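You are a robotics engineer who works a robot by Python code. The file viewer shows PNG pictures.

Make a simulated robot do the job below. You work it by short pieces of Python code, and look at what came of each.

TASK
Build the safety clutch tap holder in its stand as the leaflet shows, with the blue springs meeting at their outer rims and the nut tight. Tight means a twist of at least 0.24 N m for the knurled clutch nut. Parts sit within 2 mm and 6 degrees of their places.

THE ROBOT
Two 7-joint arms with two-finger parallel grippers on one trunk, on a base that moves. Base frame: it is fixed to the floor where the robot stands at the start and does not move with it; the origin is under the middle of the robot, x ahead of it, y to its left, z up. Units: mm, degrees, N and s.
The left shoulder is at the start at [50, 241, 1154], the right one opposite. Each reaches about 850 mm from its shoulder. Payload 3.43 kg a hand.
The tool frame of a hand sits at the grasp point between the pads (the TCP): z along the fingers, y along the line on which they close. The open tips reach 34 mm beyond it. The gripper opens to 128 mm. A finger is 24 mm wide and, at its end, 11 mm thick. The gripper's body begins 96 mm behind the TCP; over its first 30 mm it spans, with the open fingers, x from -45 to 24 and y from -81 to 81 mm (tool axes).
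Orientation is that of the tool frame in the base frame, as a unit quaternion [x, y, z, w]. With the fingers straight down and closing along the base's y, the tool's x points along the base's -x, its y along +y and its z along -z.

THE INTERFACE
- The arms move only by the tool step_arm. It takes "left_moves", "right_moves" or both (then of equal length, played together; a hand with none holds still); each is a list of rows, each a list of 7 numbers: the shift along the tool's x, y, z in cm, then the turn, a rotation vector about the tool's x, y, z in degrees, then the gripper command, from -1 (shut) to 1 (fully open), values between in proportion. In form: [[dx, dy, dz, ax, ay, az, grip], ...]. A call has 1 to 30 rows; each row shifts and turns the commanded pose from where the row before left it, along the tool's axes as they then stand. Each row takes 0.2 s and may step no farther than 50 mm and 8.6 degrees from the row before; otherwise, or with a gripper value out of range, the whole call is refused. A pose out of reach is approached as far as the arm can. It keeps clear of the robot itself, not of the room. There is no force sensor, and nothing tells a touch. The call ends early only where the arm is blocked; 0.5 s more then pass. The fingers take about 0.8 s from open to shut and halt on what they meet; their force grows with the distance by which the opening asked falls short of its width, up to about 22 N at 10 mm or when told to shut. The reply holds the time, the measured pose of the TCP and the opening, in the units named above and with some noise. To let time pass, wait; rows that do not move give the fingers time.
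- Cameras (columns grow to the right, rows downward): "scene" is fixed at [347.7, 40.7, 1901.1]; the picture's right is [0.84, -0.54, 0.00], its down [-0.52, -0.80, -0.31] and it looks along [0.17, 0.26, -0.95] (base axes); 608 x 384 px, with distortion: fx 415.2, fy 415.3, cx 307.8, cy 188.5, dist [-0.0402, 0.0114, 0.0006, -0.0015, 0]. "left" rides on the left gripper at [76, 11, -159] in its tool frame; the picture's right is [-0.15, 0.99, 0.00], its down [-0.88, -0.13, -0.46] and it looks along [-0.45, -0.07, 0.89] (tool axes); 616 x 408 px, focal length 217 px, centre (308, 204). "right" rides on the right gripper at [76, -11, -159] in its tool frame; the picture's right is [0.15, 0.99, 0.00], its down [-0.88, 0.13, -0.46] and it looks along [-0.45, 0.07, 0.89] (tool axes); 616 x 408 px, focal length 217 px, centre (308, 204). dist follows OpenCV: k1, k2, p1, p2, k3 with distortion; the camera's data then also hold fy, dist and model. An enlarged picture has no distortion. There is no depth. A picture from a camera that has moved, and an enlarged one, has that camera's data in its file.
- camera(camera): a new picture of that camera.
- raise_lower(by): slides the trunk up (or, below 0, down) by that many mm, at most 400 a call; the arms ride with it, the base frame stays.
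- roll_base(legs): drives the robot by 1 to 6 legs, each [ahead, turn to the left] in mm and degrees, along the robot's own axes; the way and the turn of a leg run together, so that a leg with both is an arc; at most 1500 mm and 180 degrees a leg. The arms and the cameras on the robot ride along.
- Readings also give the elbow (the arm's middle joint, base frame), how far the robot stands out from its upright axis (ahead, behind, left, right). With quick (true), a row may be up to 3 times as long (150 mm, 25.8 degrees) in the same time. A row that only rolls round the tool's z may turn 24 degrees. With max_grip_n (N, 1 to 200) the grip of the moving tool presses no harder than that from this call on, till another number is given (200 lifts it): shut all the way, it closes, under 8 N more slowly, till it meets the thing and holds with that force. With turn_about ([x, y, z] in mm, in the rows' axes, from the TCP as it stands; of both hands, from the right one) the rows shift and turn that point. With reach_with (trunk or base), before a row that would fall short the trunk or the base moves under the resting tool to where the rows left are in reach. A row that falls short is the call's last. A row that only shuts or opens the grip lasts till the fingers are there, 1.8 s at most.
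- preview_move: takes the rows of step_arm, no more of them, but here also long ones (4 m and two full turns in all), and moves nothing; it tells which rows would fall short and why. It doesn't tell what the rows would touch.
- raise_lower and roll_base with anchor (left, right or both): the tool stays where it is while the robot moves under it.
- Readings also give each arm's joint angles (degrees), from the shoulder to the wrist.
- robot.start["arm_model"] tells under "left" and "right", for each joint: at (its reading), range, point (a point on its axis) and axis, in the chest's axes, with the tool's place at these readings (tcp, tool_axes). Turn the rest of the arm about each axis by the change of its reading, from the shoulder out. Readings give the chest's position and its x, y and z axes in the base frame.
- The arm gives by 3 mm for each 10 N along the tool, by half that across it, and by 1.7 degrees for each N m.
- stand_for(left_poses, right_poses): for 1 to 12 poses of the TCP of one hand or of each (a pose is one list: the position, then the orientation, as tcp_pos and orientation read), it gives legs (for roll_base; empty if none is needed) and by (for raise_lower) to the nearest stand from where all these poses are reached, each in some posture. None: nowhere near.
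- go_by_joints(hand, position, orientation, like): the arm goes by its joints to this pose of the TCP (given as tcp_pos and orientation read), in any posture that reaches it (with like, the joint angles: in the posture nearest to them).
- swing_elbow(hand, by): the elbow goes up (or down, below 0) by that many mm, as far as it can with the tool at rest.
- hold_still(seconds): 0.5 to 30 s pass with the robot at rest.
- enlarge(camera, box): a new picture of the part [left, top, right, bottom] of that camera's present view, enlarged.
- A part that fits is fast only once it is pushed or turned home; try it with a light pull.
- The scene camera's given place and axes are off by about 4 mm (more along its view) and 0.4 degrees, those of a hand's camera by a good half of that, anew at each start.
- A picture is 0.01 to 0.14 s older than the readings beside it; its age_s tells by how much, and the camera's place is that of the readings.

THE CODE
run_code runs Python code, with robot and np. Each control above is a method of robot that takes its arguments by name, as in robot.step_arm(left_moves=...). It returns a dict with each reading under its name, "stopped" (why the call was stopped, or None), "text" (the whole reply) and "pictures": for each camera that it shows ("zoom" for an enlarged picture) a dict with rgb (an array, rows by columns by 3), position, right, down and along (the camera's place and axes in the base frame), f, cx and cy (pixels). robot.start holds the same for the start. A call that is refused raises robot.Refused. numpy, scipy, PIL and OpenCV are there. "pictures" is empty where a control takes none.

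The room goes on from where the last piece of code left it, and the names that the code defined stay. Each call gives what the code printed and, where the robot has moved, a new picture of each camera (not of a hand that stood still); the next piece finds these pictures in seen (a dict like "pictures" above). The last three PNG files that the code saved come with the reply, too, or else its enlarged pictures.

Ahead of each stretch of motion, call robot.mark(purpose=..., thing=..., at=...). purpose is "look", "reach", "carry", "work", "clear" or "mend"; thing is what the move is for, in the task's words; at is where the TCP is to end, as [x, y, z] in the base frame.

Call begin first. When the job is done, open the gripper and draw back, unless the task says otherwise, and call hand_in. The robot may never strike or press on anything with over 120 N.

Request:
begin()

```text
The code runs in /workdir/runs/start0.
time: 0.0
left_tcp_pos: [345.1, 525.7, 1055.3]
left_orientation: [0.0, 1.0, 0.0, 0.0]
left_opening: 127.9
left_joint angles: [13.2, 96.8, 5.8, 97.5, 99.5, -107.8, 8.5]
left_elbow: [62.3, 551.1, 1197.4]
right_tcp_pos: [303.6, 20.3, 1122.6]
right_orientation: [-0.001, 1.0, 0.0, 0.0]
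right_opening: 128.1
right_joint angles: [106.7, 6.3, -67.2, 101.2, -67.7, 109.7, -77.8]
right_elbow: [344.5, -257.8, 1250.6]
trunk travel left (down, up): [-325.0, 76.0]
robot x, y, heading: [0.1, -0.9, 0.2]
stands out: [407.0, 280.0, 607.0, 316.0]
chest position: [0.0, -0.3, 1153.7]
chest axes: [[1.0, 0.0, 0.0], [0.0, 1.0, 0.0], [0.0, 0.0, 1.0]]
at 0 s; pictures: scene, right, left
```

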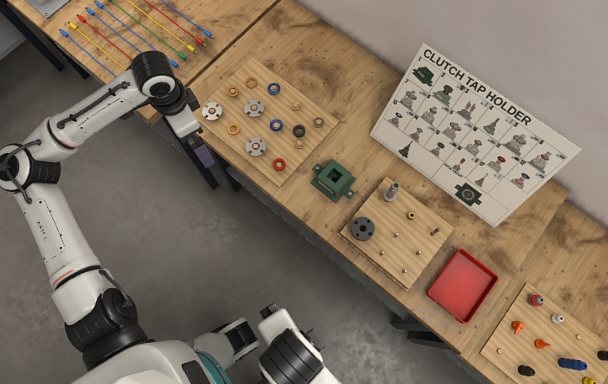

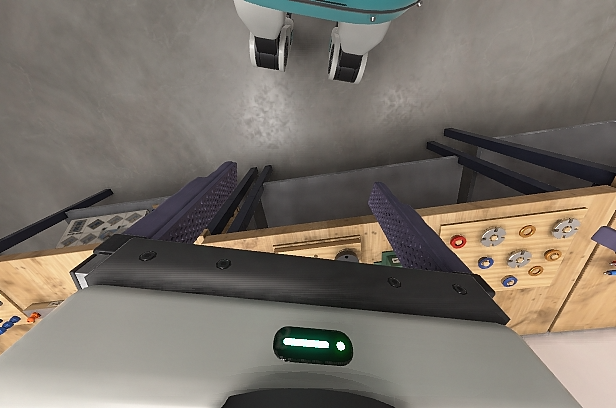

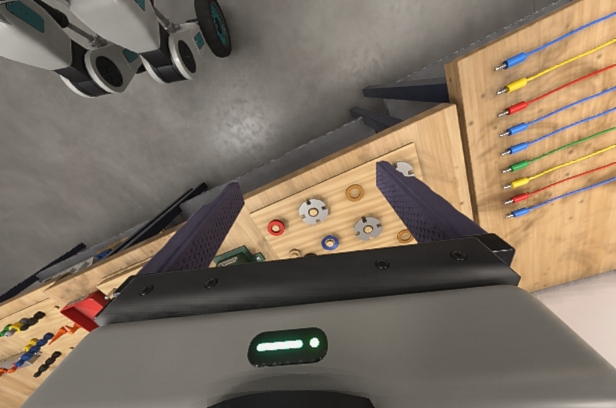

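```python
from PIL import Image
import cv2, os
print(robot.start.keys())
def save(p,name,scale=1):
    im=Image.fromarray(p['rgb'])
    if scale!=1: im=im.resize((int(im.width*scale),int(im.height*scale)),Image.LANCZOS)
    im.save(name)
r=robot.enlarge(camera='scene',box=[365,35,590,235])
z=r['pictures']['zoom']; print({k:(v if k!='rgb' else v.shape) for k,v in z.items()})
save(z,'a.png')
r=robot.enlarge(camera='scene',box=[190,50,350,190]); save(r['pictures']['zoom'],'b.png')
r=robot.enlarge(camera='scene',box=[300,150,470,300]); save(r['pictures']['zoom'],'c.png')
print(r['text'])
print(robot.start['arm_model'])
```

```text
dict_keys(['stopped', 'text', 'time', 'left_tcp_pos', 'left_orientation', 'left_opening', 'left_joint angles', 'left_elbow', 'right_tcp_pos', 'right_orientation', 'right_opening', 'right_joint angles', 'right_elbow', 'trunk travel left (down, up)', 'robot x, y, heading', 'stands out', 'chest position', 'chest axes', 'pictures', 'arm_model'])
{'position': array([ 347.7,   40.7, 1901.1]), 'right': array([ 0.8393, -0.5437,  0.    ]), 'down': array([-0.5169, -0.7978, -0.3105]), 'along': array([ 0.1688,  0.2606, -0.9506]), 'f': 779.6, 'cx': 7.2, 'cy': 295.2, 'age_s': 0.058, 'rgb': (384, 608, 3)}
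2.54 times; it has an f, cx and cy of its own
{'left': {'at': [13.19, 96.84, 5.76, 97.52, 99.52, -107.81, 8.55], 'range': [[-66.0, 170.0], [-23.0, 147.0], [-147.0, 147.0], [2.0, 144.0], [-164.0, 164.0], [-115.0, 115.0], [-172.0, 172.0]], 'point': [[50.0, 176.7, 0.0], [50.0, 241.1, 0.0], [47.5, 333.5, 10.8], [60.5, 548.7, 42.4], [152.8, 554.7, 75.0], [344.8, 525.8, 137.4], [344.9, 525.8, 82.4]], 'axis': [[0.0, -1.0, 0.0], [0.9736, 0.0, 0.2282], [0.0272, -0.9929, -0.116], [0.3231, 0.1185, -0.9389], [-0.9414, 0.1418, -0.3061], [-0.149, -0.9888, 0.0], [-0.0001, 0.0, 1.0]], 'slides': [False, False, False, False, False, False, False], 'tcp': [344.9, 525.8, -98.6], 'tool_axes': [[-1.0, 0.0003, -0.0001], [0.0003, 1.0, 0.0], [0.0001, 0.0, -1.0]]}, 'right': {'at': [106.65, 6.26, -67.25, 101.16, -67.74, 109.71, -77.85], 'range': [[-66.0, 170.0], [-23.0, 147.0], [-147.0, 147.0], [2.0, 144.0], [-164.0, 164.0], [-115.0, 115.0], [-172.0, 172.0]], 'point': [[50.0, -176.8, 0.0], [50.0, -241.2, 0.0], [138.6, -251.3, 26.5], [344.9, -256.6, 96.3], [344.5, -166.9, 135.8], [304.0, 20.9, 204.5], [304.0, 20.9, 149.5]], 'axis': [[0.0, -1.0, 0.0], [0.2866, 0.0, -0.9581], [0.9523, -0.1091, 0.2849], [-0.3047, -0.3845, 0.8714], [-0.1985, 0.9204, 0.3367], [-0.9775, -0.2108, -0.0001], [0.0002, -0.0005, -1.0]], 'slides': [False, False, False, False, False, False, False], 'tcp': [304.1, 20.8, -31.5], 'tool_axes': [[-1.0, -0.0002, -0.0002], [-0.0002, 1.0, -0.0005], [0.0002, -0.0005, -1.0]]}}
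at 0 s; pictures: a.png, b.png, c.png
```

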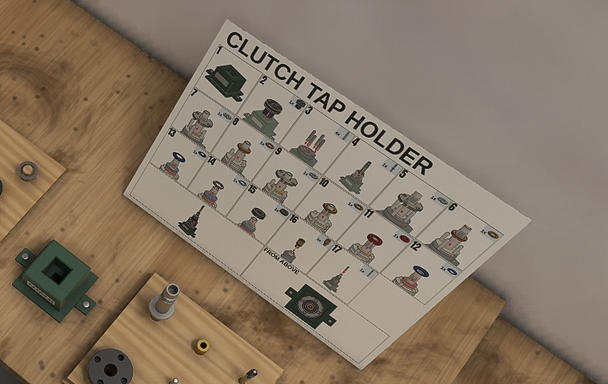

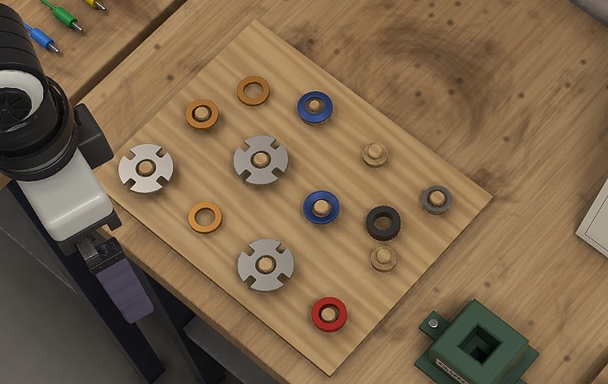

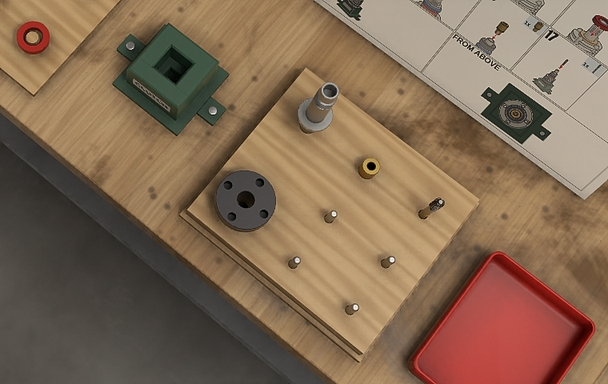

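```python
def zoom(cam,box,name=None,scale=1):
    r=robot.enlarge(camera=cam,box=[int(b) for b in box]); z=r['pictures']['zoom']
    if name: save(z,name,scale)
    return z
z1=zoom('scene',[385,55,481,119],'a.png',2)
z2=zoom('scene',[440,85,536,149],'b.png',2)
z3=zoom('scene',[480,120,576,184],'c.png',2)
print(z1['f'],z1['rgb'].shape)
```

```text
2437.0 (384, 608, 3)
at 0 s; pictures: a.png, b.png, c.png
```

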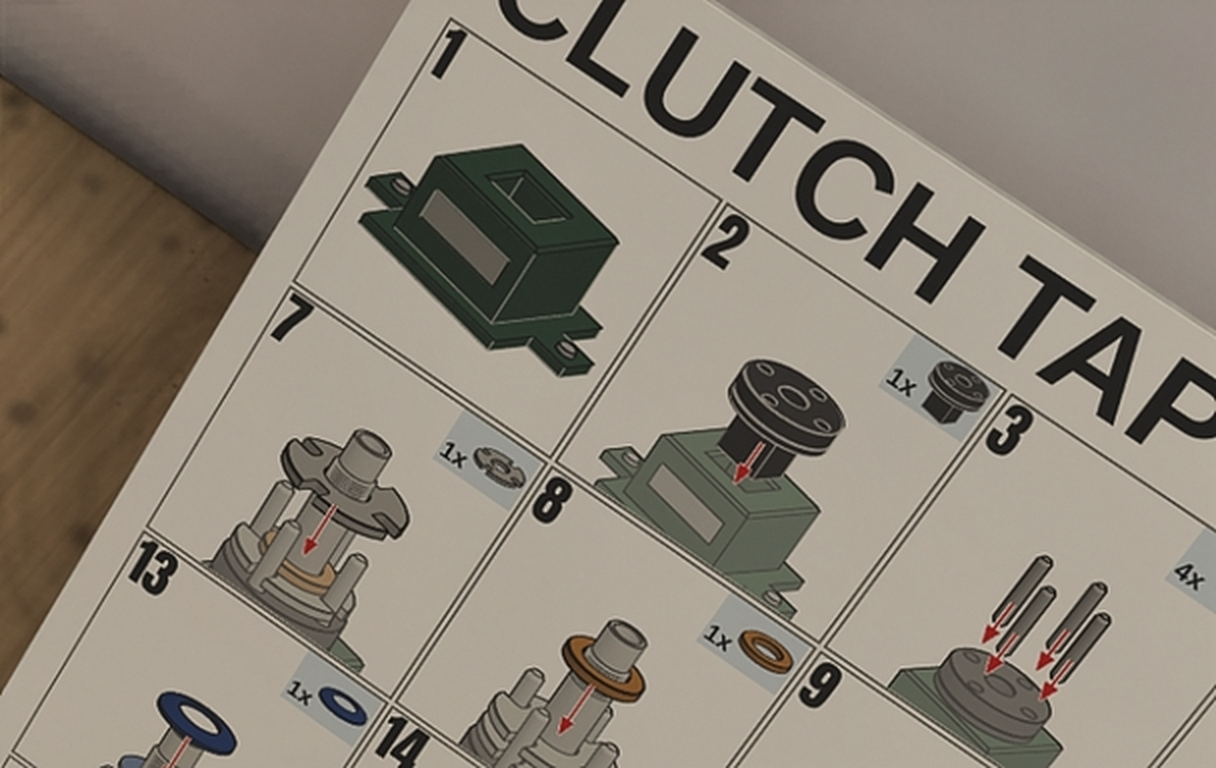

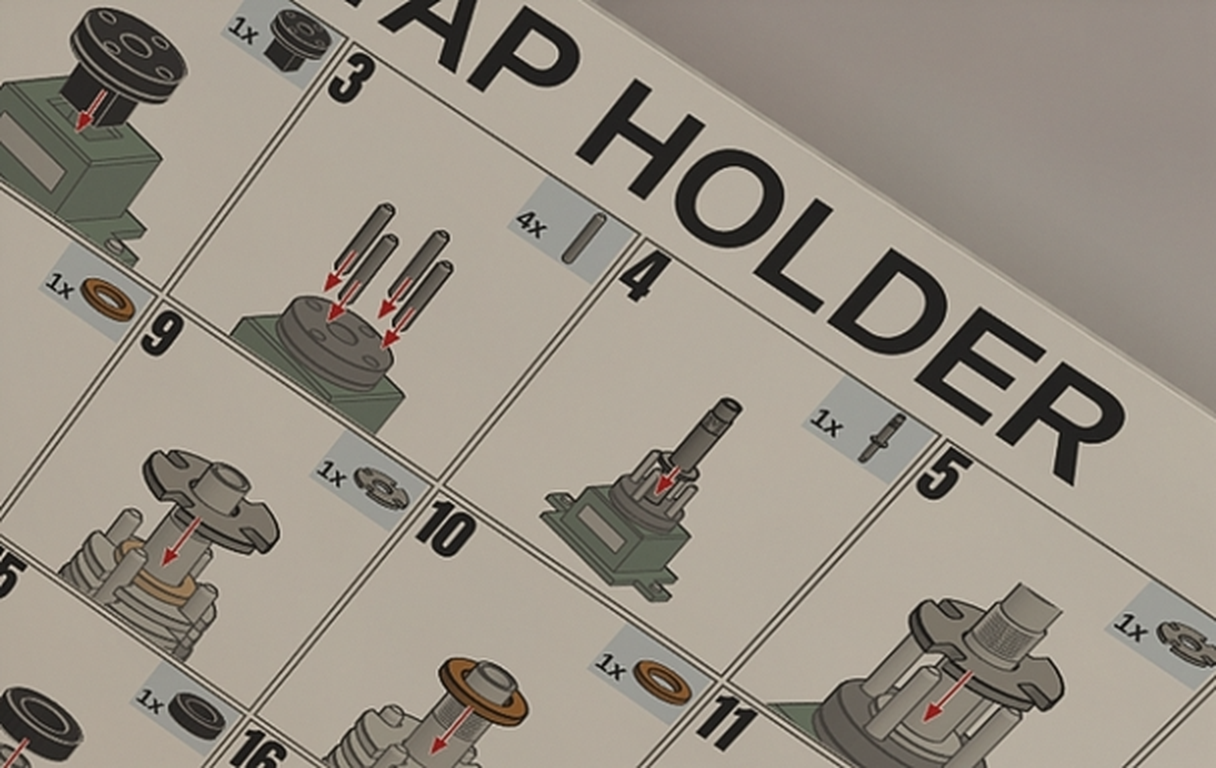

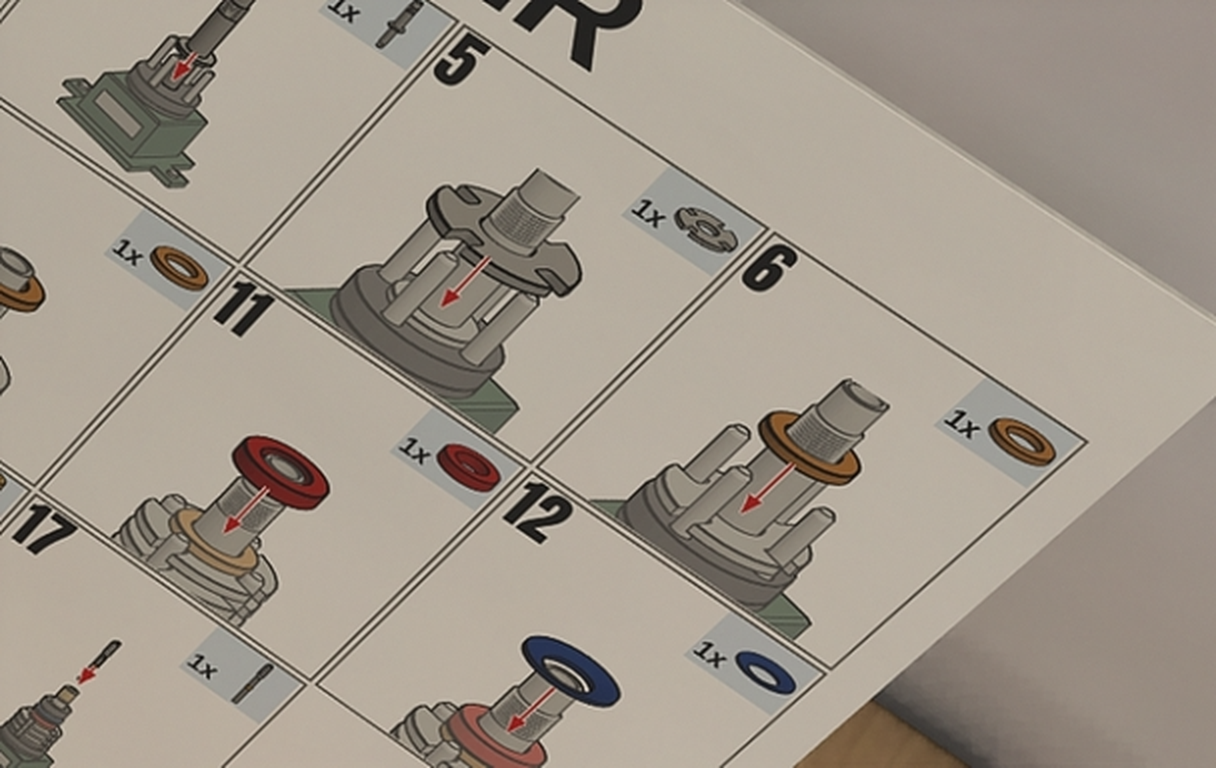

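```python
z1=zoom('scene',[370,100,466,164],'a.png',2)
z2=zoom('scene',[420,130,516,194],'b.png',2)
z3=zoom('scene',[440,160,536,224],'c.png',2)
```

```text
at 0 s; pictures: a.png, b.png, c.png
```

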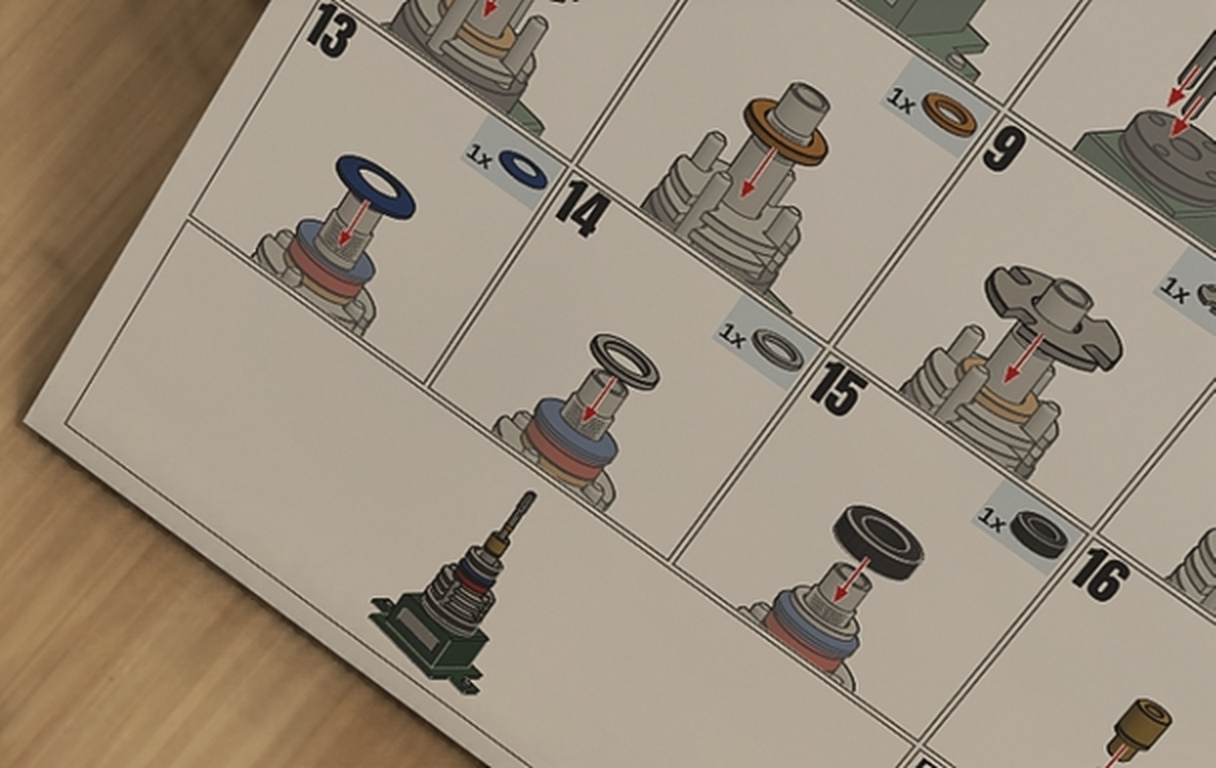

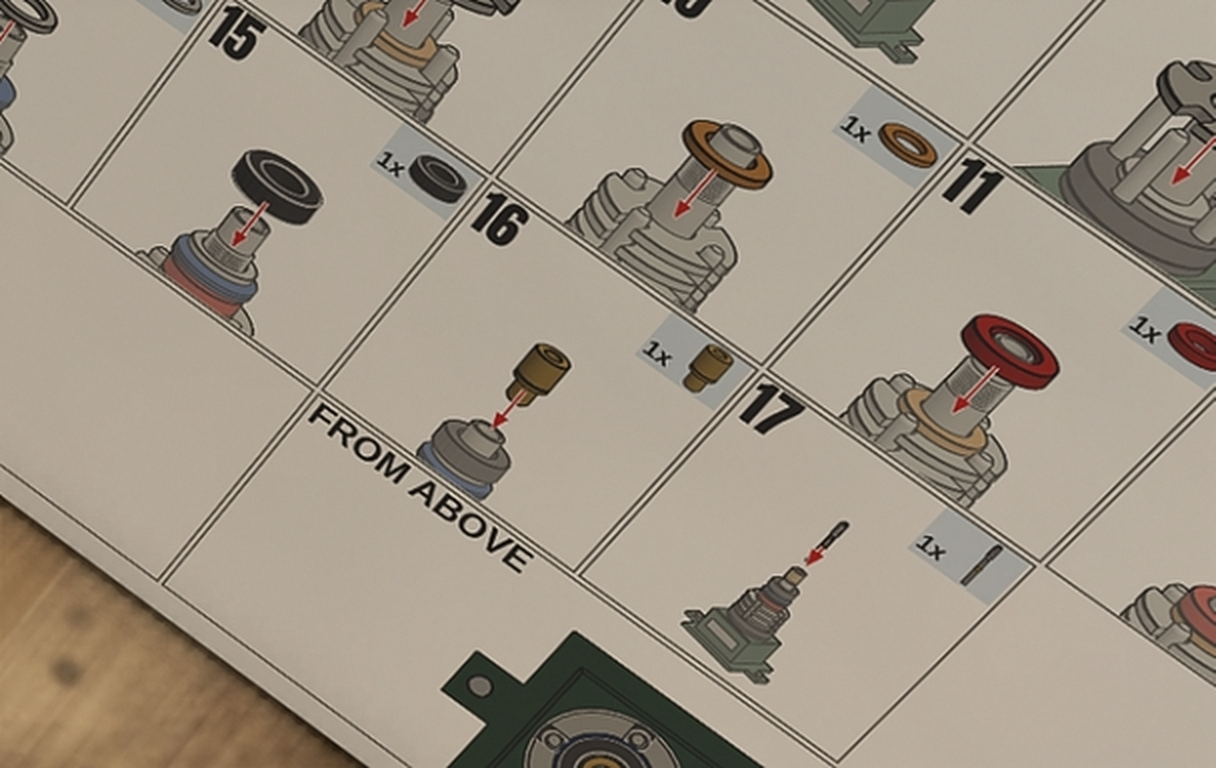

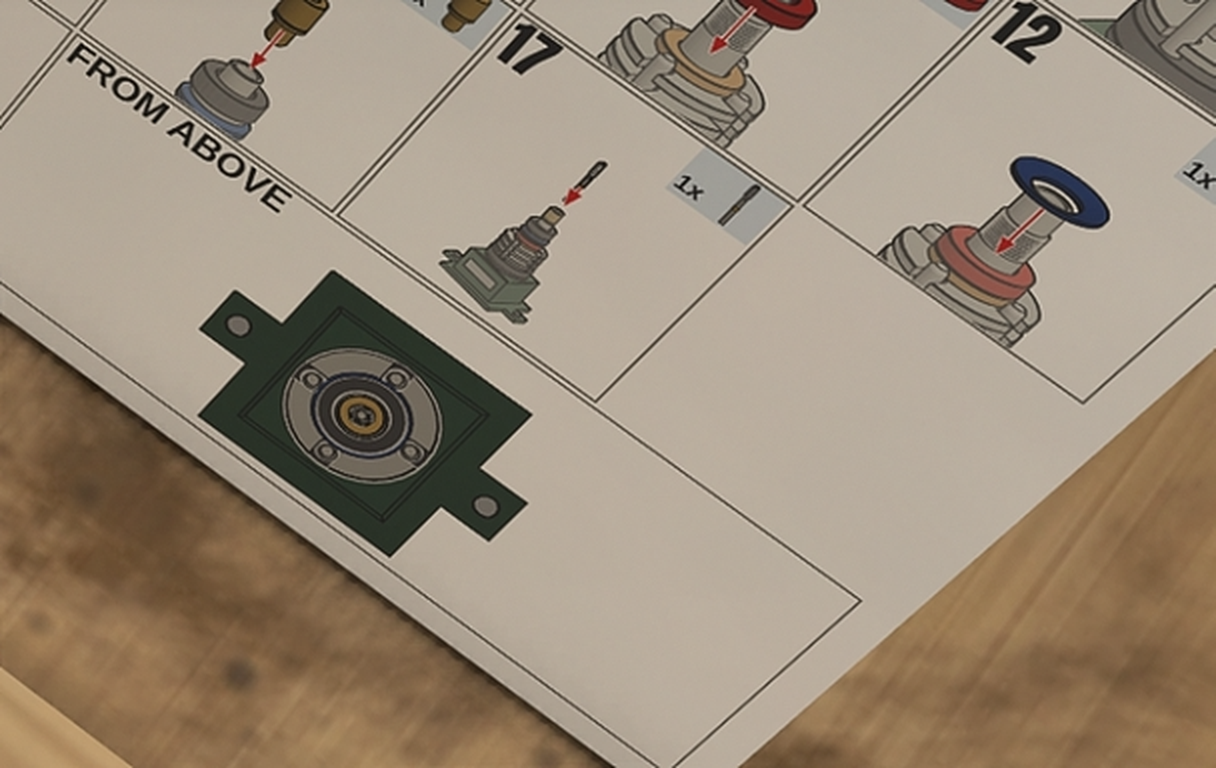

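```python
Z={}
Z['L1']=zoom('scene',[195,72,291,136],'a.png',2)
Z['L2']=zoom('scene',[245,78,341,142],'b.png',2)
Z['L3']=zoom('scene',[220,115,316,179],'c.png',2)
```

```text
at 0 s; pictures: a.png, b.png, c.png
```

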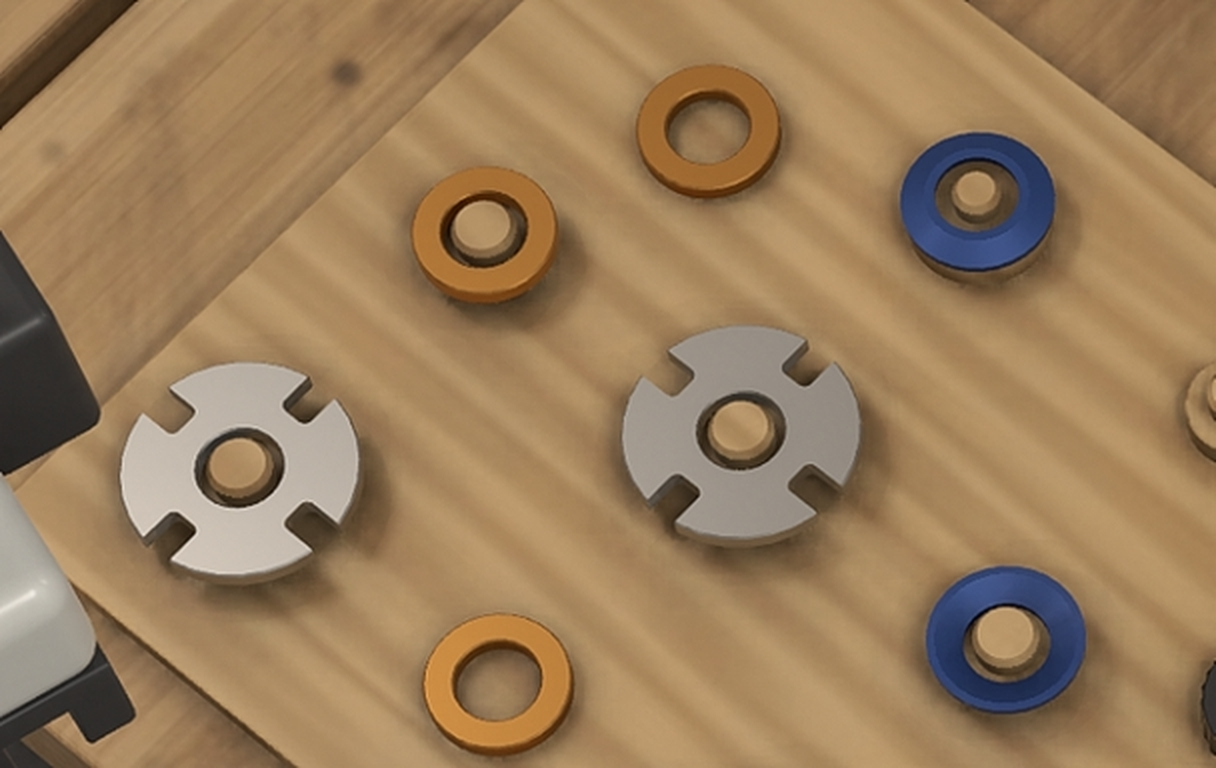

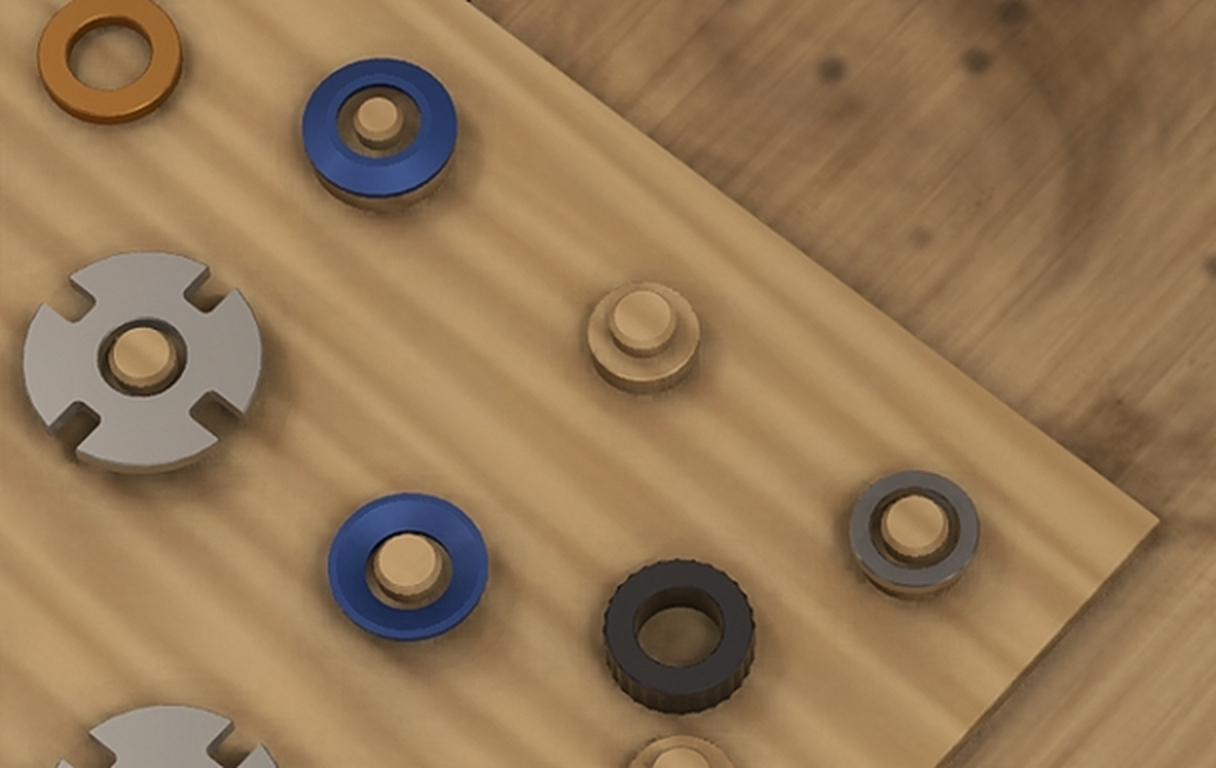

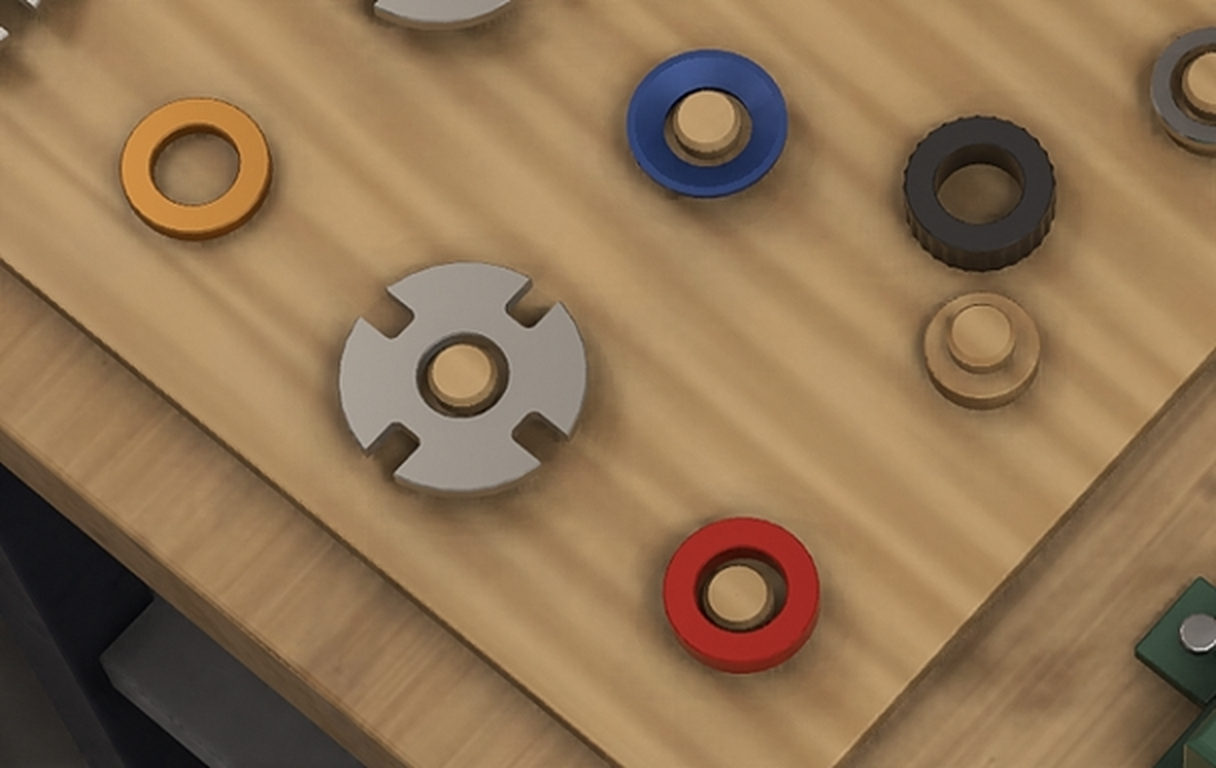

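```python
Z['S']=zoom('scene',[285,148,381,212],'a.png',2)
Z['R1']=zoom('scene',[360,175,456,239],'b.png',2)
Z['R2']=zoom('scene',[340,210,440,284],'c.png',2)
```

```text
at 0 s; pictures: a.png, b.png, c.png
```

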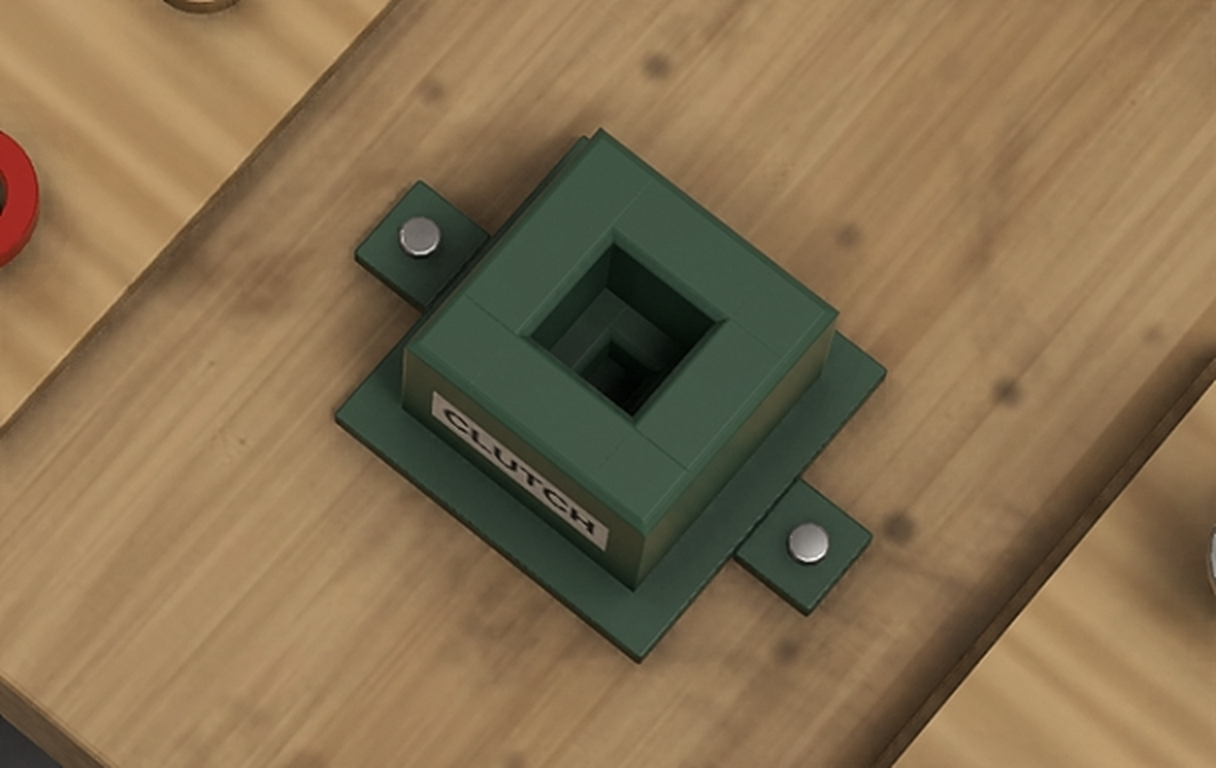

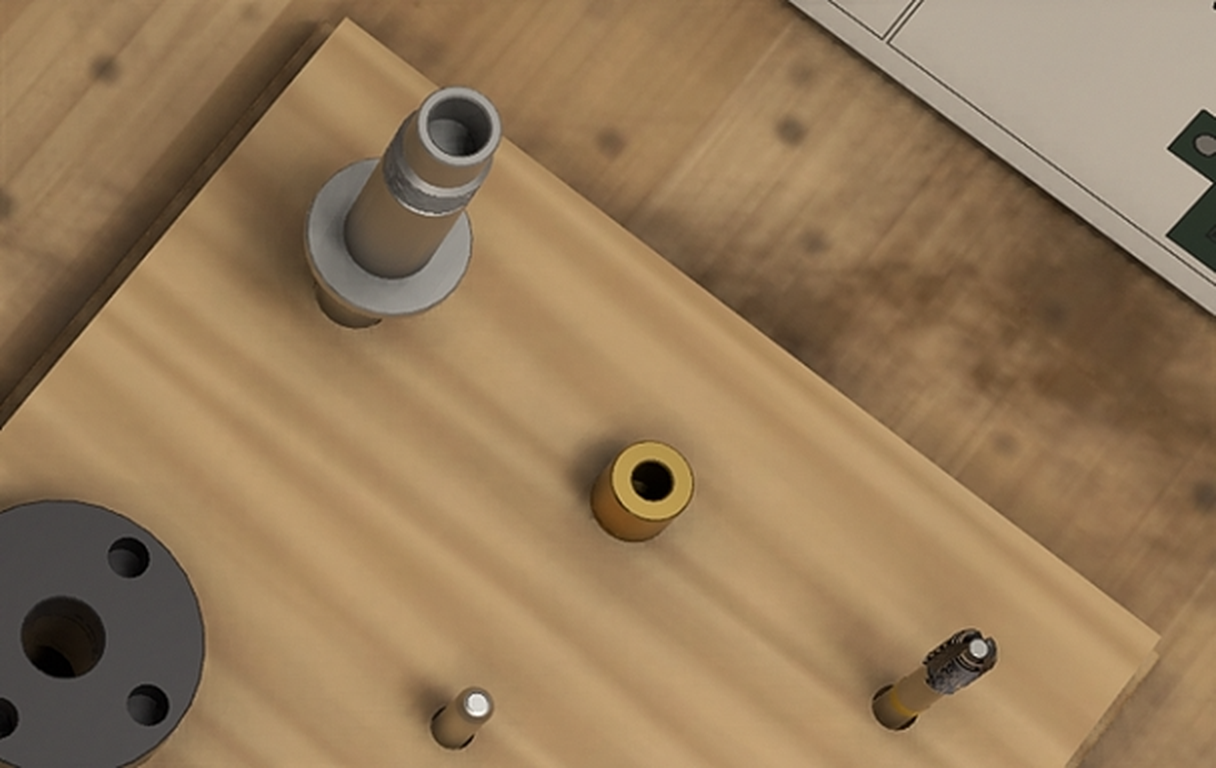

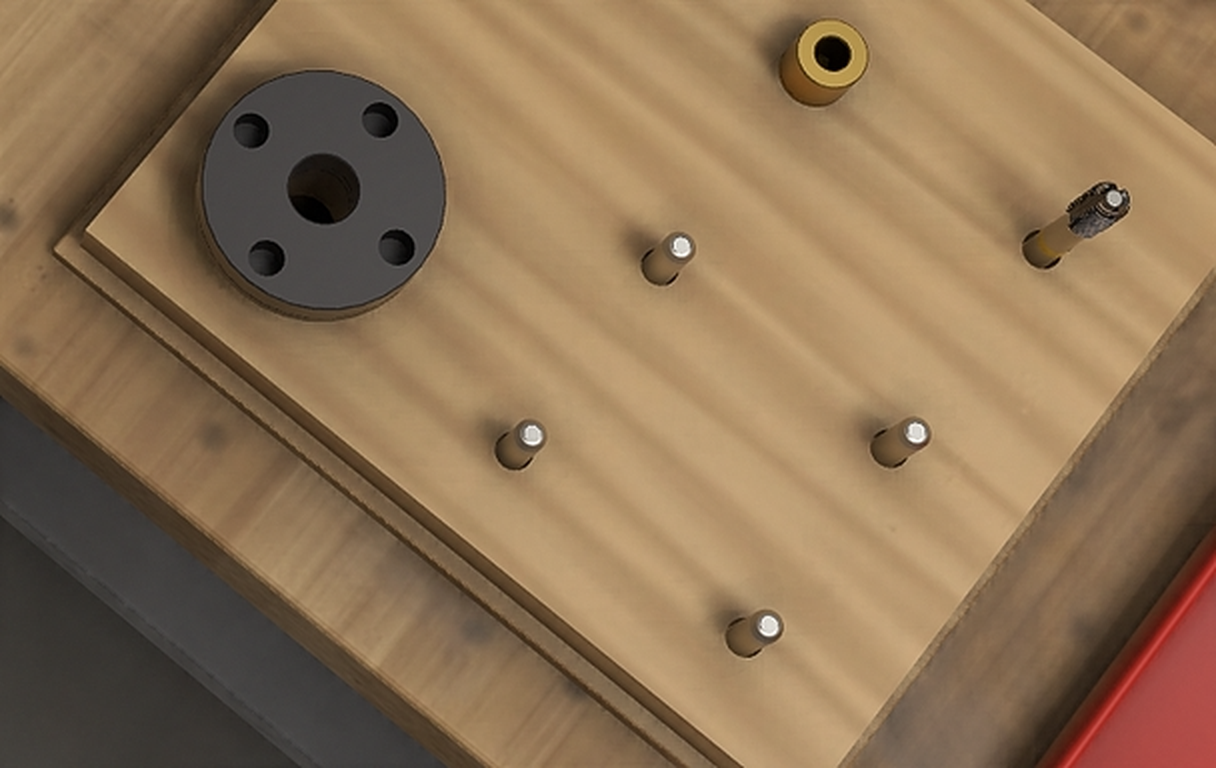

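```python
Z['l1']=zoom('left',[255,150,415,260],'a.png',2)
Z['r1']=zoom('right',[440,205,600,305],'b.png',2)
Z['r2']=zoom('right',[265,215,415,285],'c.png',2)
for k in ['l1','r1','r2']: print({a:(v if a!='rgb' else v.shape) for a,v in Z[k].items()})
```

```text
{'position': array([ 266.8,  536.9, 1213.1]), 'right': array([1.458e-01, 9.893e-01, 9.000e-04]), 'down': array([ 0.8803, -0.1302,  0.4561]), 'along': array([ 0.4514, -0.0657, -0.89  ]), 'f': 805.0, 'cx': 207.9, 'cy': 200.3, 'age_s': 0.028, 'rgb': (408, 616, 3)}
{'position': array([ 228.4,    8.3, 1280.8]), 'right': array([-1.461e-01,  9.893e-01,  4.000e-04]), 'down': array([0.8802, 0.1298, 0.4565]), 'along': array([ 0.4516,  0.0671, -0.8897]), 'f': 835.6, 'cx': -508.2, 'cy': 7.7, 'age_s': 0.036, 'rgb': (408, 616, 3)}
{'position': array([ 228.4,    8.3, 1280.8]), 'right': array([-1.461e-01,  9.893e-01,  4.000e-04]), 'down': array([0.8802, 0.1298, 0.4565]), 'along': array([ 0.4516,  0.0671, -0.8897]), 'f': 891.3, 'cx': 176.6, 'cy': 15.1, 'age_s': 0.036, 'rgb': (408, 616, 3)}
at 0 s; pictures: a.png, b.png, c.png
```

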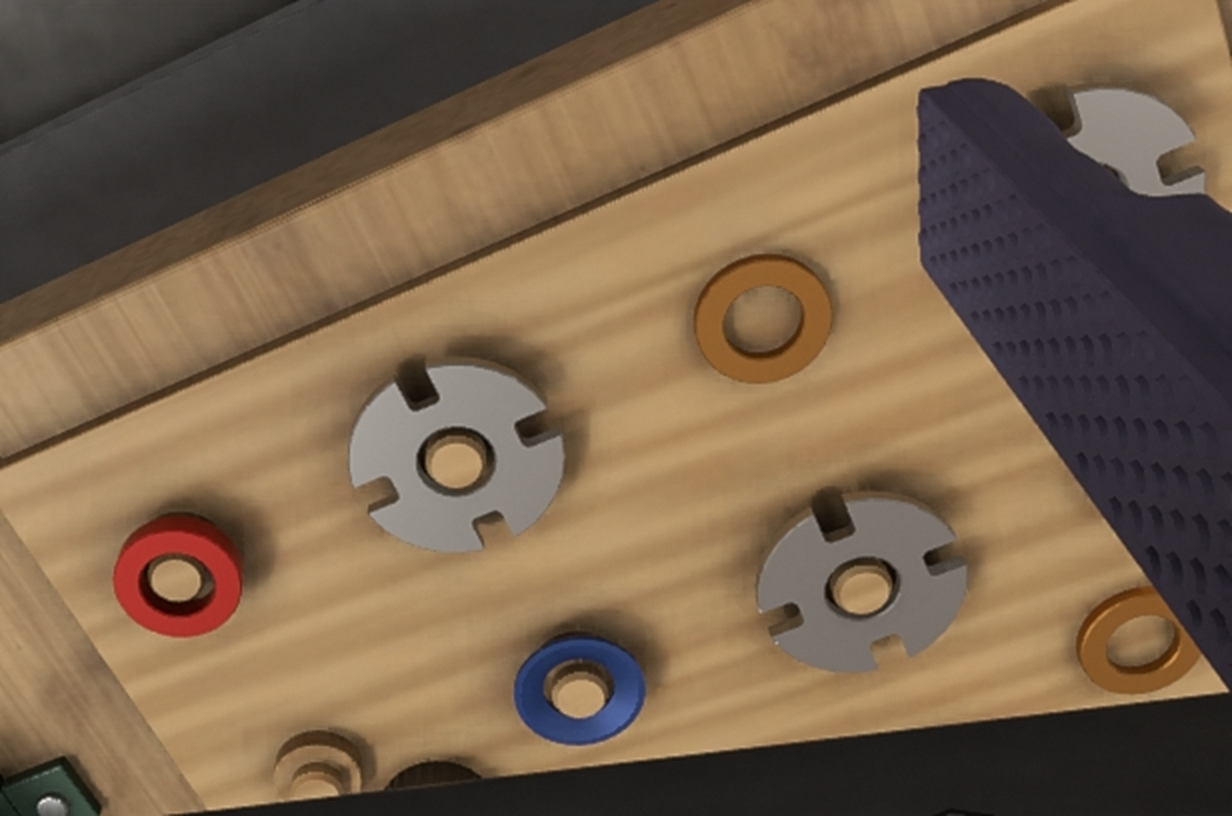

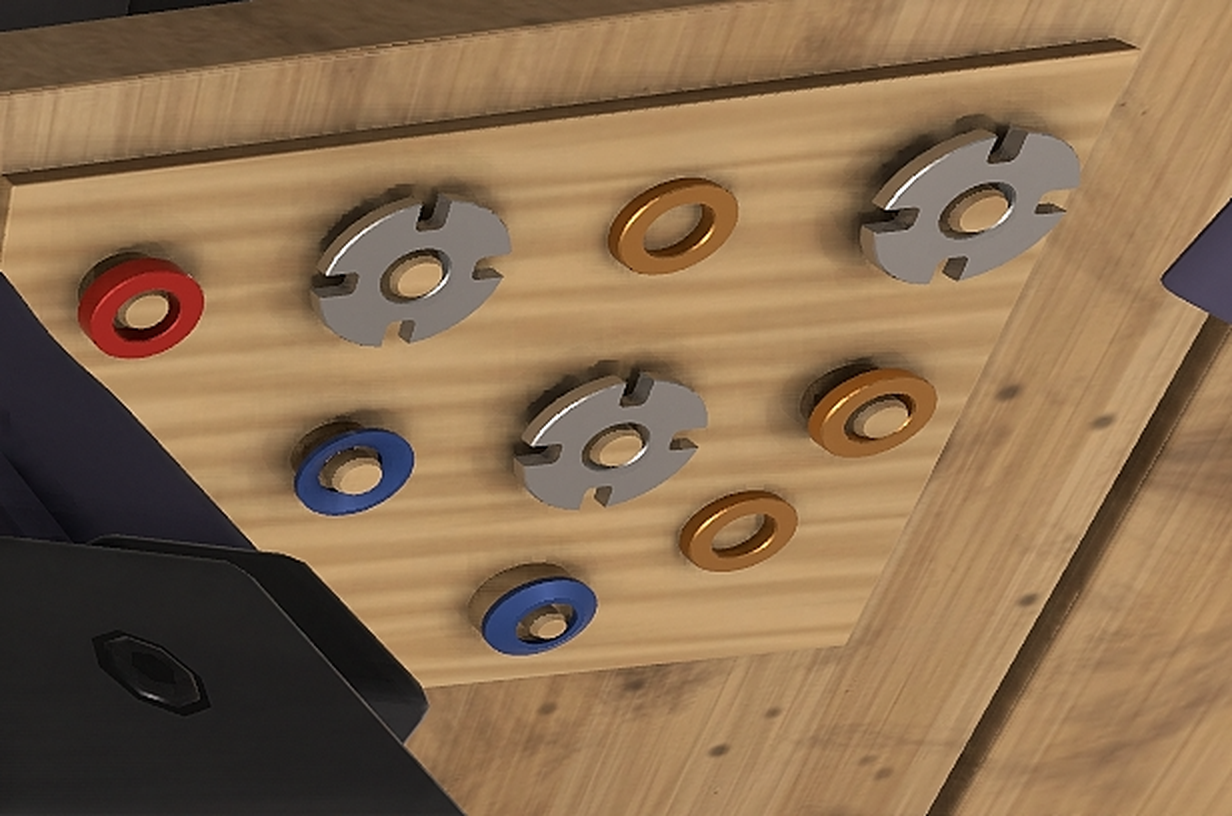

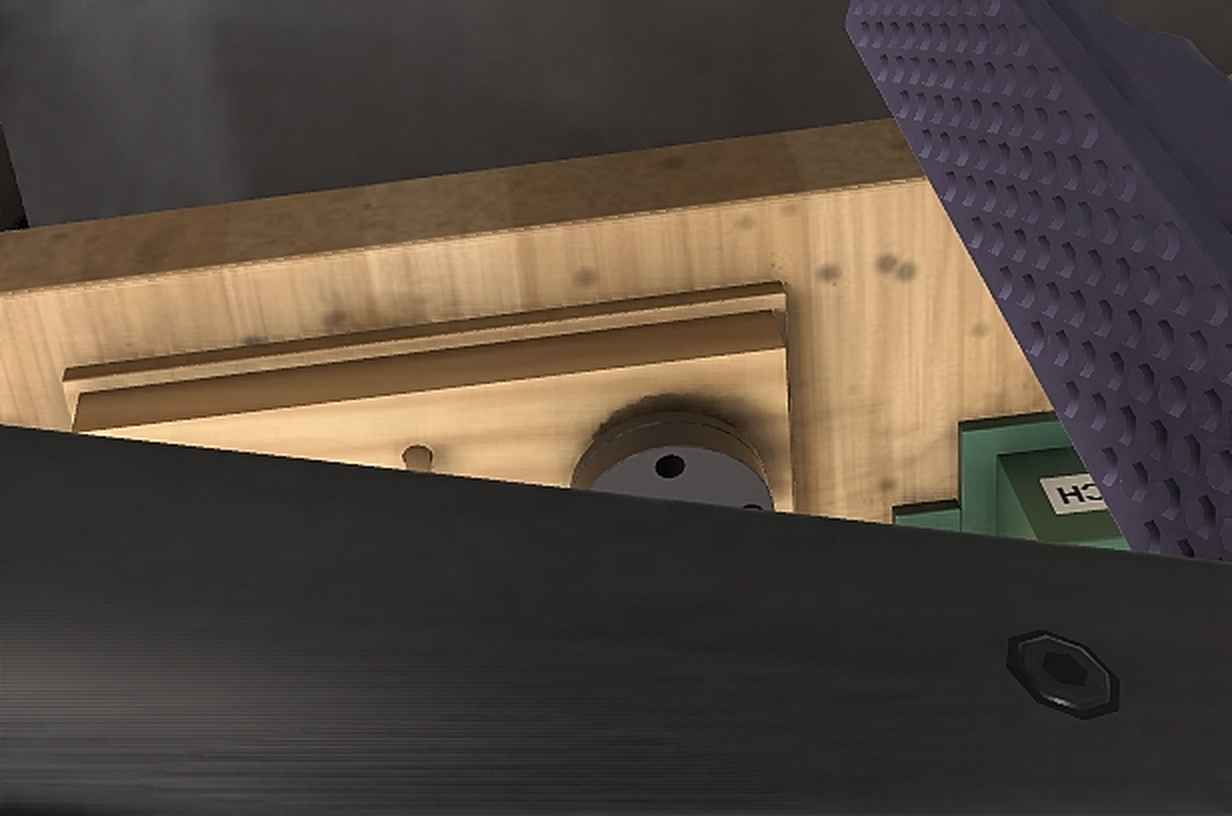

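```python
from scipy.spatial.transform import Rotation as Rot
from scipy.optimize import least_squares
np.set_printoptions(precision=2,suppress=True,linewidth=160)
def ray(p,u,v,s=1):
    u=u/s; v=v/s
    d=np.array(p['along'])+np.array(p['right'])*(u-p['cx'])/p['f']+np.array(p['down'])*(v-p['cy'])/p['f']
    return np.array(p['position'],float),d/np.linalg.norm(d)
def proj(p,X,s=1):
    X=np.asarray(X,float)-np.array(p['position'])
    z=X@np.array(p['along'])
    return np.stack([(p['cx']+p['f']*(X@np.array(p['right']))/z)*s,(p['cy']+p['f']*(X@np.array(p['down']))/z)*s],-1)
def onz(p,u,v,z,s=1):
    o,d=ray(p,u,v,s); return o+d*(z-o[2])/d[2]
def tri(obs):
    A=np.zeros((3,3)); b=np.zeros(3); R=[]
    for o in obs:
        c,d=ray(*o); M=np.eye(3)-np.outer(d,d); A+=M; b+=M@c; R.append((c,M))
    X=np.linalg.solve(A,b)
    return X,[round(float(np.linalg.norm(M@(X-c))),2) for c,M in R]
T={'plateA':[(Z['L3'],462,374,2),(Z['l1'],453,462,2),(Z['r1'],419,278,2)],
'plateB':[(Z['L1'],739,428,2),(Z['l1'],861,590,2),(Z['r1'],620,448,2)],
'plateC':[(Z['L1'],238,466,2),(Z['r1'],982,212,2)],
'red':[(Z['L3'],736,593,2),(Z['l1'],175,579,2),(Z['r1'],146,312,2)],
'sprA':[(Z['L3'],706,117,2),(Z['l1'],579,694,2),(Z['r1'],356,476,2)],
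'sprB':[(Z['L1'],976,190,2),(Z['r1'],547,626,2)],
'orP':[(Z['L1'],482,227,2),(Z['r1'],883,421,2)],
'orA':[(Z['L3'],196,165,2),(Z['l1'],763,321,2),(Z['r1'],677,229,2)],
'orB':[(Z['L1'],709,127,2),(Z['r1'],742,534,2)],
}
for k,v in T.items(): print(k,*tri(v))
for k in ['plateA','plateB','red','sprA','orA']:
    v=T[k]; print(k,tri(v[1:])[0],tri(v[:2])[0],tri([v[0],v[2]])[0])
print(tri([(Z['R2'],54,249,2),(Z['r2'],784,295,2)]), tri([(Z['R2'],87,232,2),(Z['r2'],786,348,2)]),tri([(Z['R2'],266,258,2),(Z['r2'],669,466,2)]))
```

```text
plateA [480.7  516.69 835.57] [1.99, 2.35, 1.28]
plateB [538.37 624.83 834.65] [1.7, 1.81, 1.32]
plateC [431.9  681.35 835.94] [1.11, 1.11]
red [505.89 434.8  836.28] [1.54, 2.19, 1.09]
sprA [564.12 542.81 833.47] [1.54, 2.11, 1.1]
sprB [622.27 650.32 834.34] [0.8, 0.8]
orP [514.32 706.5  836.  ] [0.89, 0.89]
orA [456.57 603.23 824.11] [1.98, 2.27, 1.22]
orB [577.61 707.68 824.85] [1.29, 1.29]
plateA [478.89 516.25 836.99] [481.94 516.99 831.44] [481.59 516.67 836.61]
plateB [536.3  623.81 836.35] [540.31 626.   830.1 ] [538.88 624.69 835.72]
red [504.47 434.59 837.24] [506.52 434.62 833.76] [506.78 434.99 837.02]
sprA [562.24 542.02 834.76] [565.32 543.11 830.49] [564.99 543.36 833.96]
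orA [454.78 602.4  825.73] [458.13 604.68 818.31] [457.42 602.97 825.28]
(array([534.06, 189.26, 822.13]), [0.77, 0.77]) (array([539.62, 186.11, 842.74]), [1.43, 1.43]) (array([568.51, 152.88, 868.27]), [0.81, 0.81])
at 0 s; pictures: none, as the robot has not moved
```

```python
S0=robot.start['pictures']['scene']
print({a:(v if a!='rgb' else v.shape) for a,v in S0.items()})
Z['all']=zoom('scene',[0,0,608,384],'a.png',2)
print({a:(v if a!='rgb' else v.shape) for a,v in Z['all'].items()})
for n,k,u,v,z in [('standTL','S',601,131,860),('standTR','S',836,314,860),('standBR','S',645,530,860),('standBL','S',407,350,860),
 ('base1','S',336,414,816),('base2','S',640,658,816),('base3','S',886,371,816),('screw1','S',420,236,820),('screw2','S',808,542,820),
 ('body','R2',324,188,868),('h1','R2',251,130,868),('h2','R2',380,120,868),('h3','R2',397,247,868),('h4','R2',266,258,868),
 ('p1','R2',515,451,843),('p2','R2',661,266,843),('p3','R2',890,448,843),('p4','R2',746,638,843),('tap','R2',1042,248,843),('col','R1',633,500,843),('spin','R1',353,292,843),
 ('rb1','R2',87,232,843),('rb2','R1',347,18,843),('rb3','R1',1160,636,843),
 ('nut','L2',679,625,832),('wash','L2',915,525,835),('lb1','L2',1159,520,820),('lb2','L1',15,485,820),
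 ('edge1','L3',0,425,812),('edge2','L3',410,768,812),('edge3','R2',0,362,812),('edge4','R2',500,768,812)]:
    print(n,onz(Z[k],u,v,z,2))
```

```text
{'position': array([ 347.7,   40.7, 1901.1]), 'right': array([ 0.84, -0.54,  0.  ]), 'down': array([-0.52, -0.8 , -0.31]), 'along': array([ 0.17,  0.26, -0.95]), 'f': 415.2, 'cx': 307.8, 'cy': 188.5, 'fy': 415.3, 'dist': array([-0.04,  0.01,  0.  , -0.  ,  0.  ]), 'model': 'radial', 'age_s': 0.058, 'rgb': (384, 608, 3)}
{'position': array([ 347.7,   40.7, 1901.1]), 'right': array([ 0.84, -0.54,  0.  ]), 'down': array([-0.52, -0.8 , -0.31]), 'along': array([ 0.17,  0.26, -0.95]), 'f': 404.2, 'cx': 306.5, 'cy': 188.7, 'age_s': 0.058, 'rgb': (384, 608, 3)}
standTL [634.41 360.46 860.  ]
standTR [653.78 295.64 860.  ]
standBR [589.77 277.01 860.  ]
standBL [568.96 340.45 860.  ]
base1 [555.98 348.93 816.  ]
base2 [581.94 262.4  816.  ]
base3 [668.4  288.62 816.  ]
screw1 [595.43 373.83 820.  ]
screw2 [628.61 263.54 820.  ]
body [590.93 158.73 868.  ]
h1 [584.23 180.52 868.  ]
h2 [612.52 165.23 868.  ]
h3 [597.43 136.92 868.  ]
h4 [568.86 152.16 868.  ]
p1 [598.09  81.58 843.  ]
p2 [656.27  99.27 843.  ]
p3 [676.5   31.68 843.  ]
p4 [618.49  13.89 843.  ]
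tap [739.41  50.88 843.  ]
col [719.61 118.49 843.  ]
spin [696.25 190.48 843.  ]
rb1 [540.22 184.79 843.  ]
rb2 [733.62 243.57 843.  ]
rb3 [797.49  31.68 843.  ]
nut [611.42 493.97 832.  ]
wash [672.23 484.25 835.  ]
lb1 [727.22 459.43 820.  ]
lb2 [385.79 715.54 820.  ]
edge1 [386.77 575.32 812.  ]
edge2 [424.63 447.84 812.  ]
edge3 [507.99 173.13 812.  ]
edge4 [555.65  20.84 812.  ]
at 0 s; pictures: a.png
```

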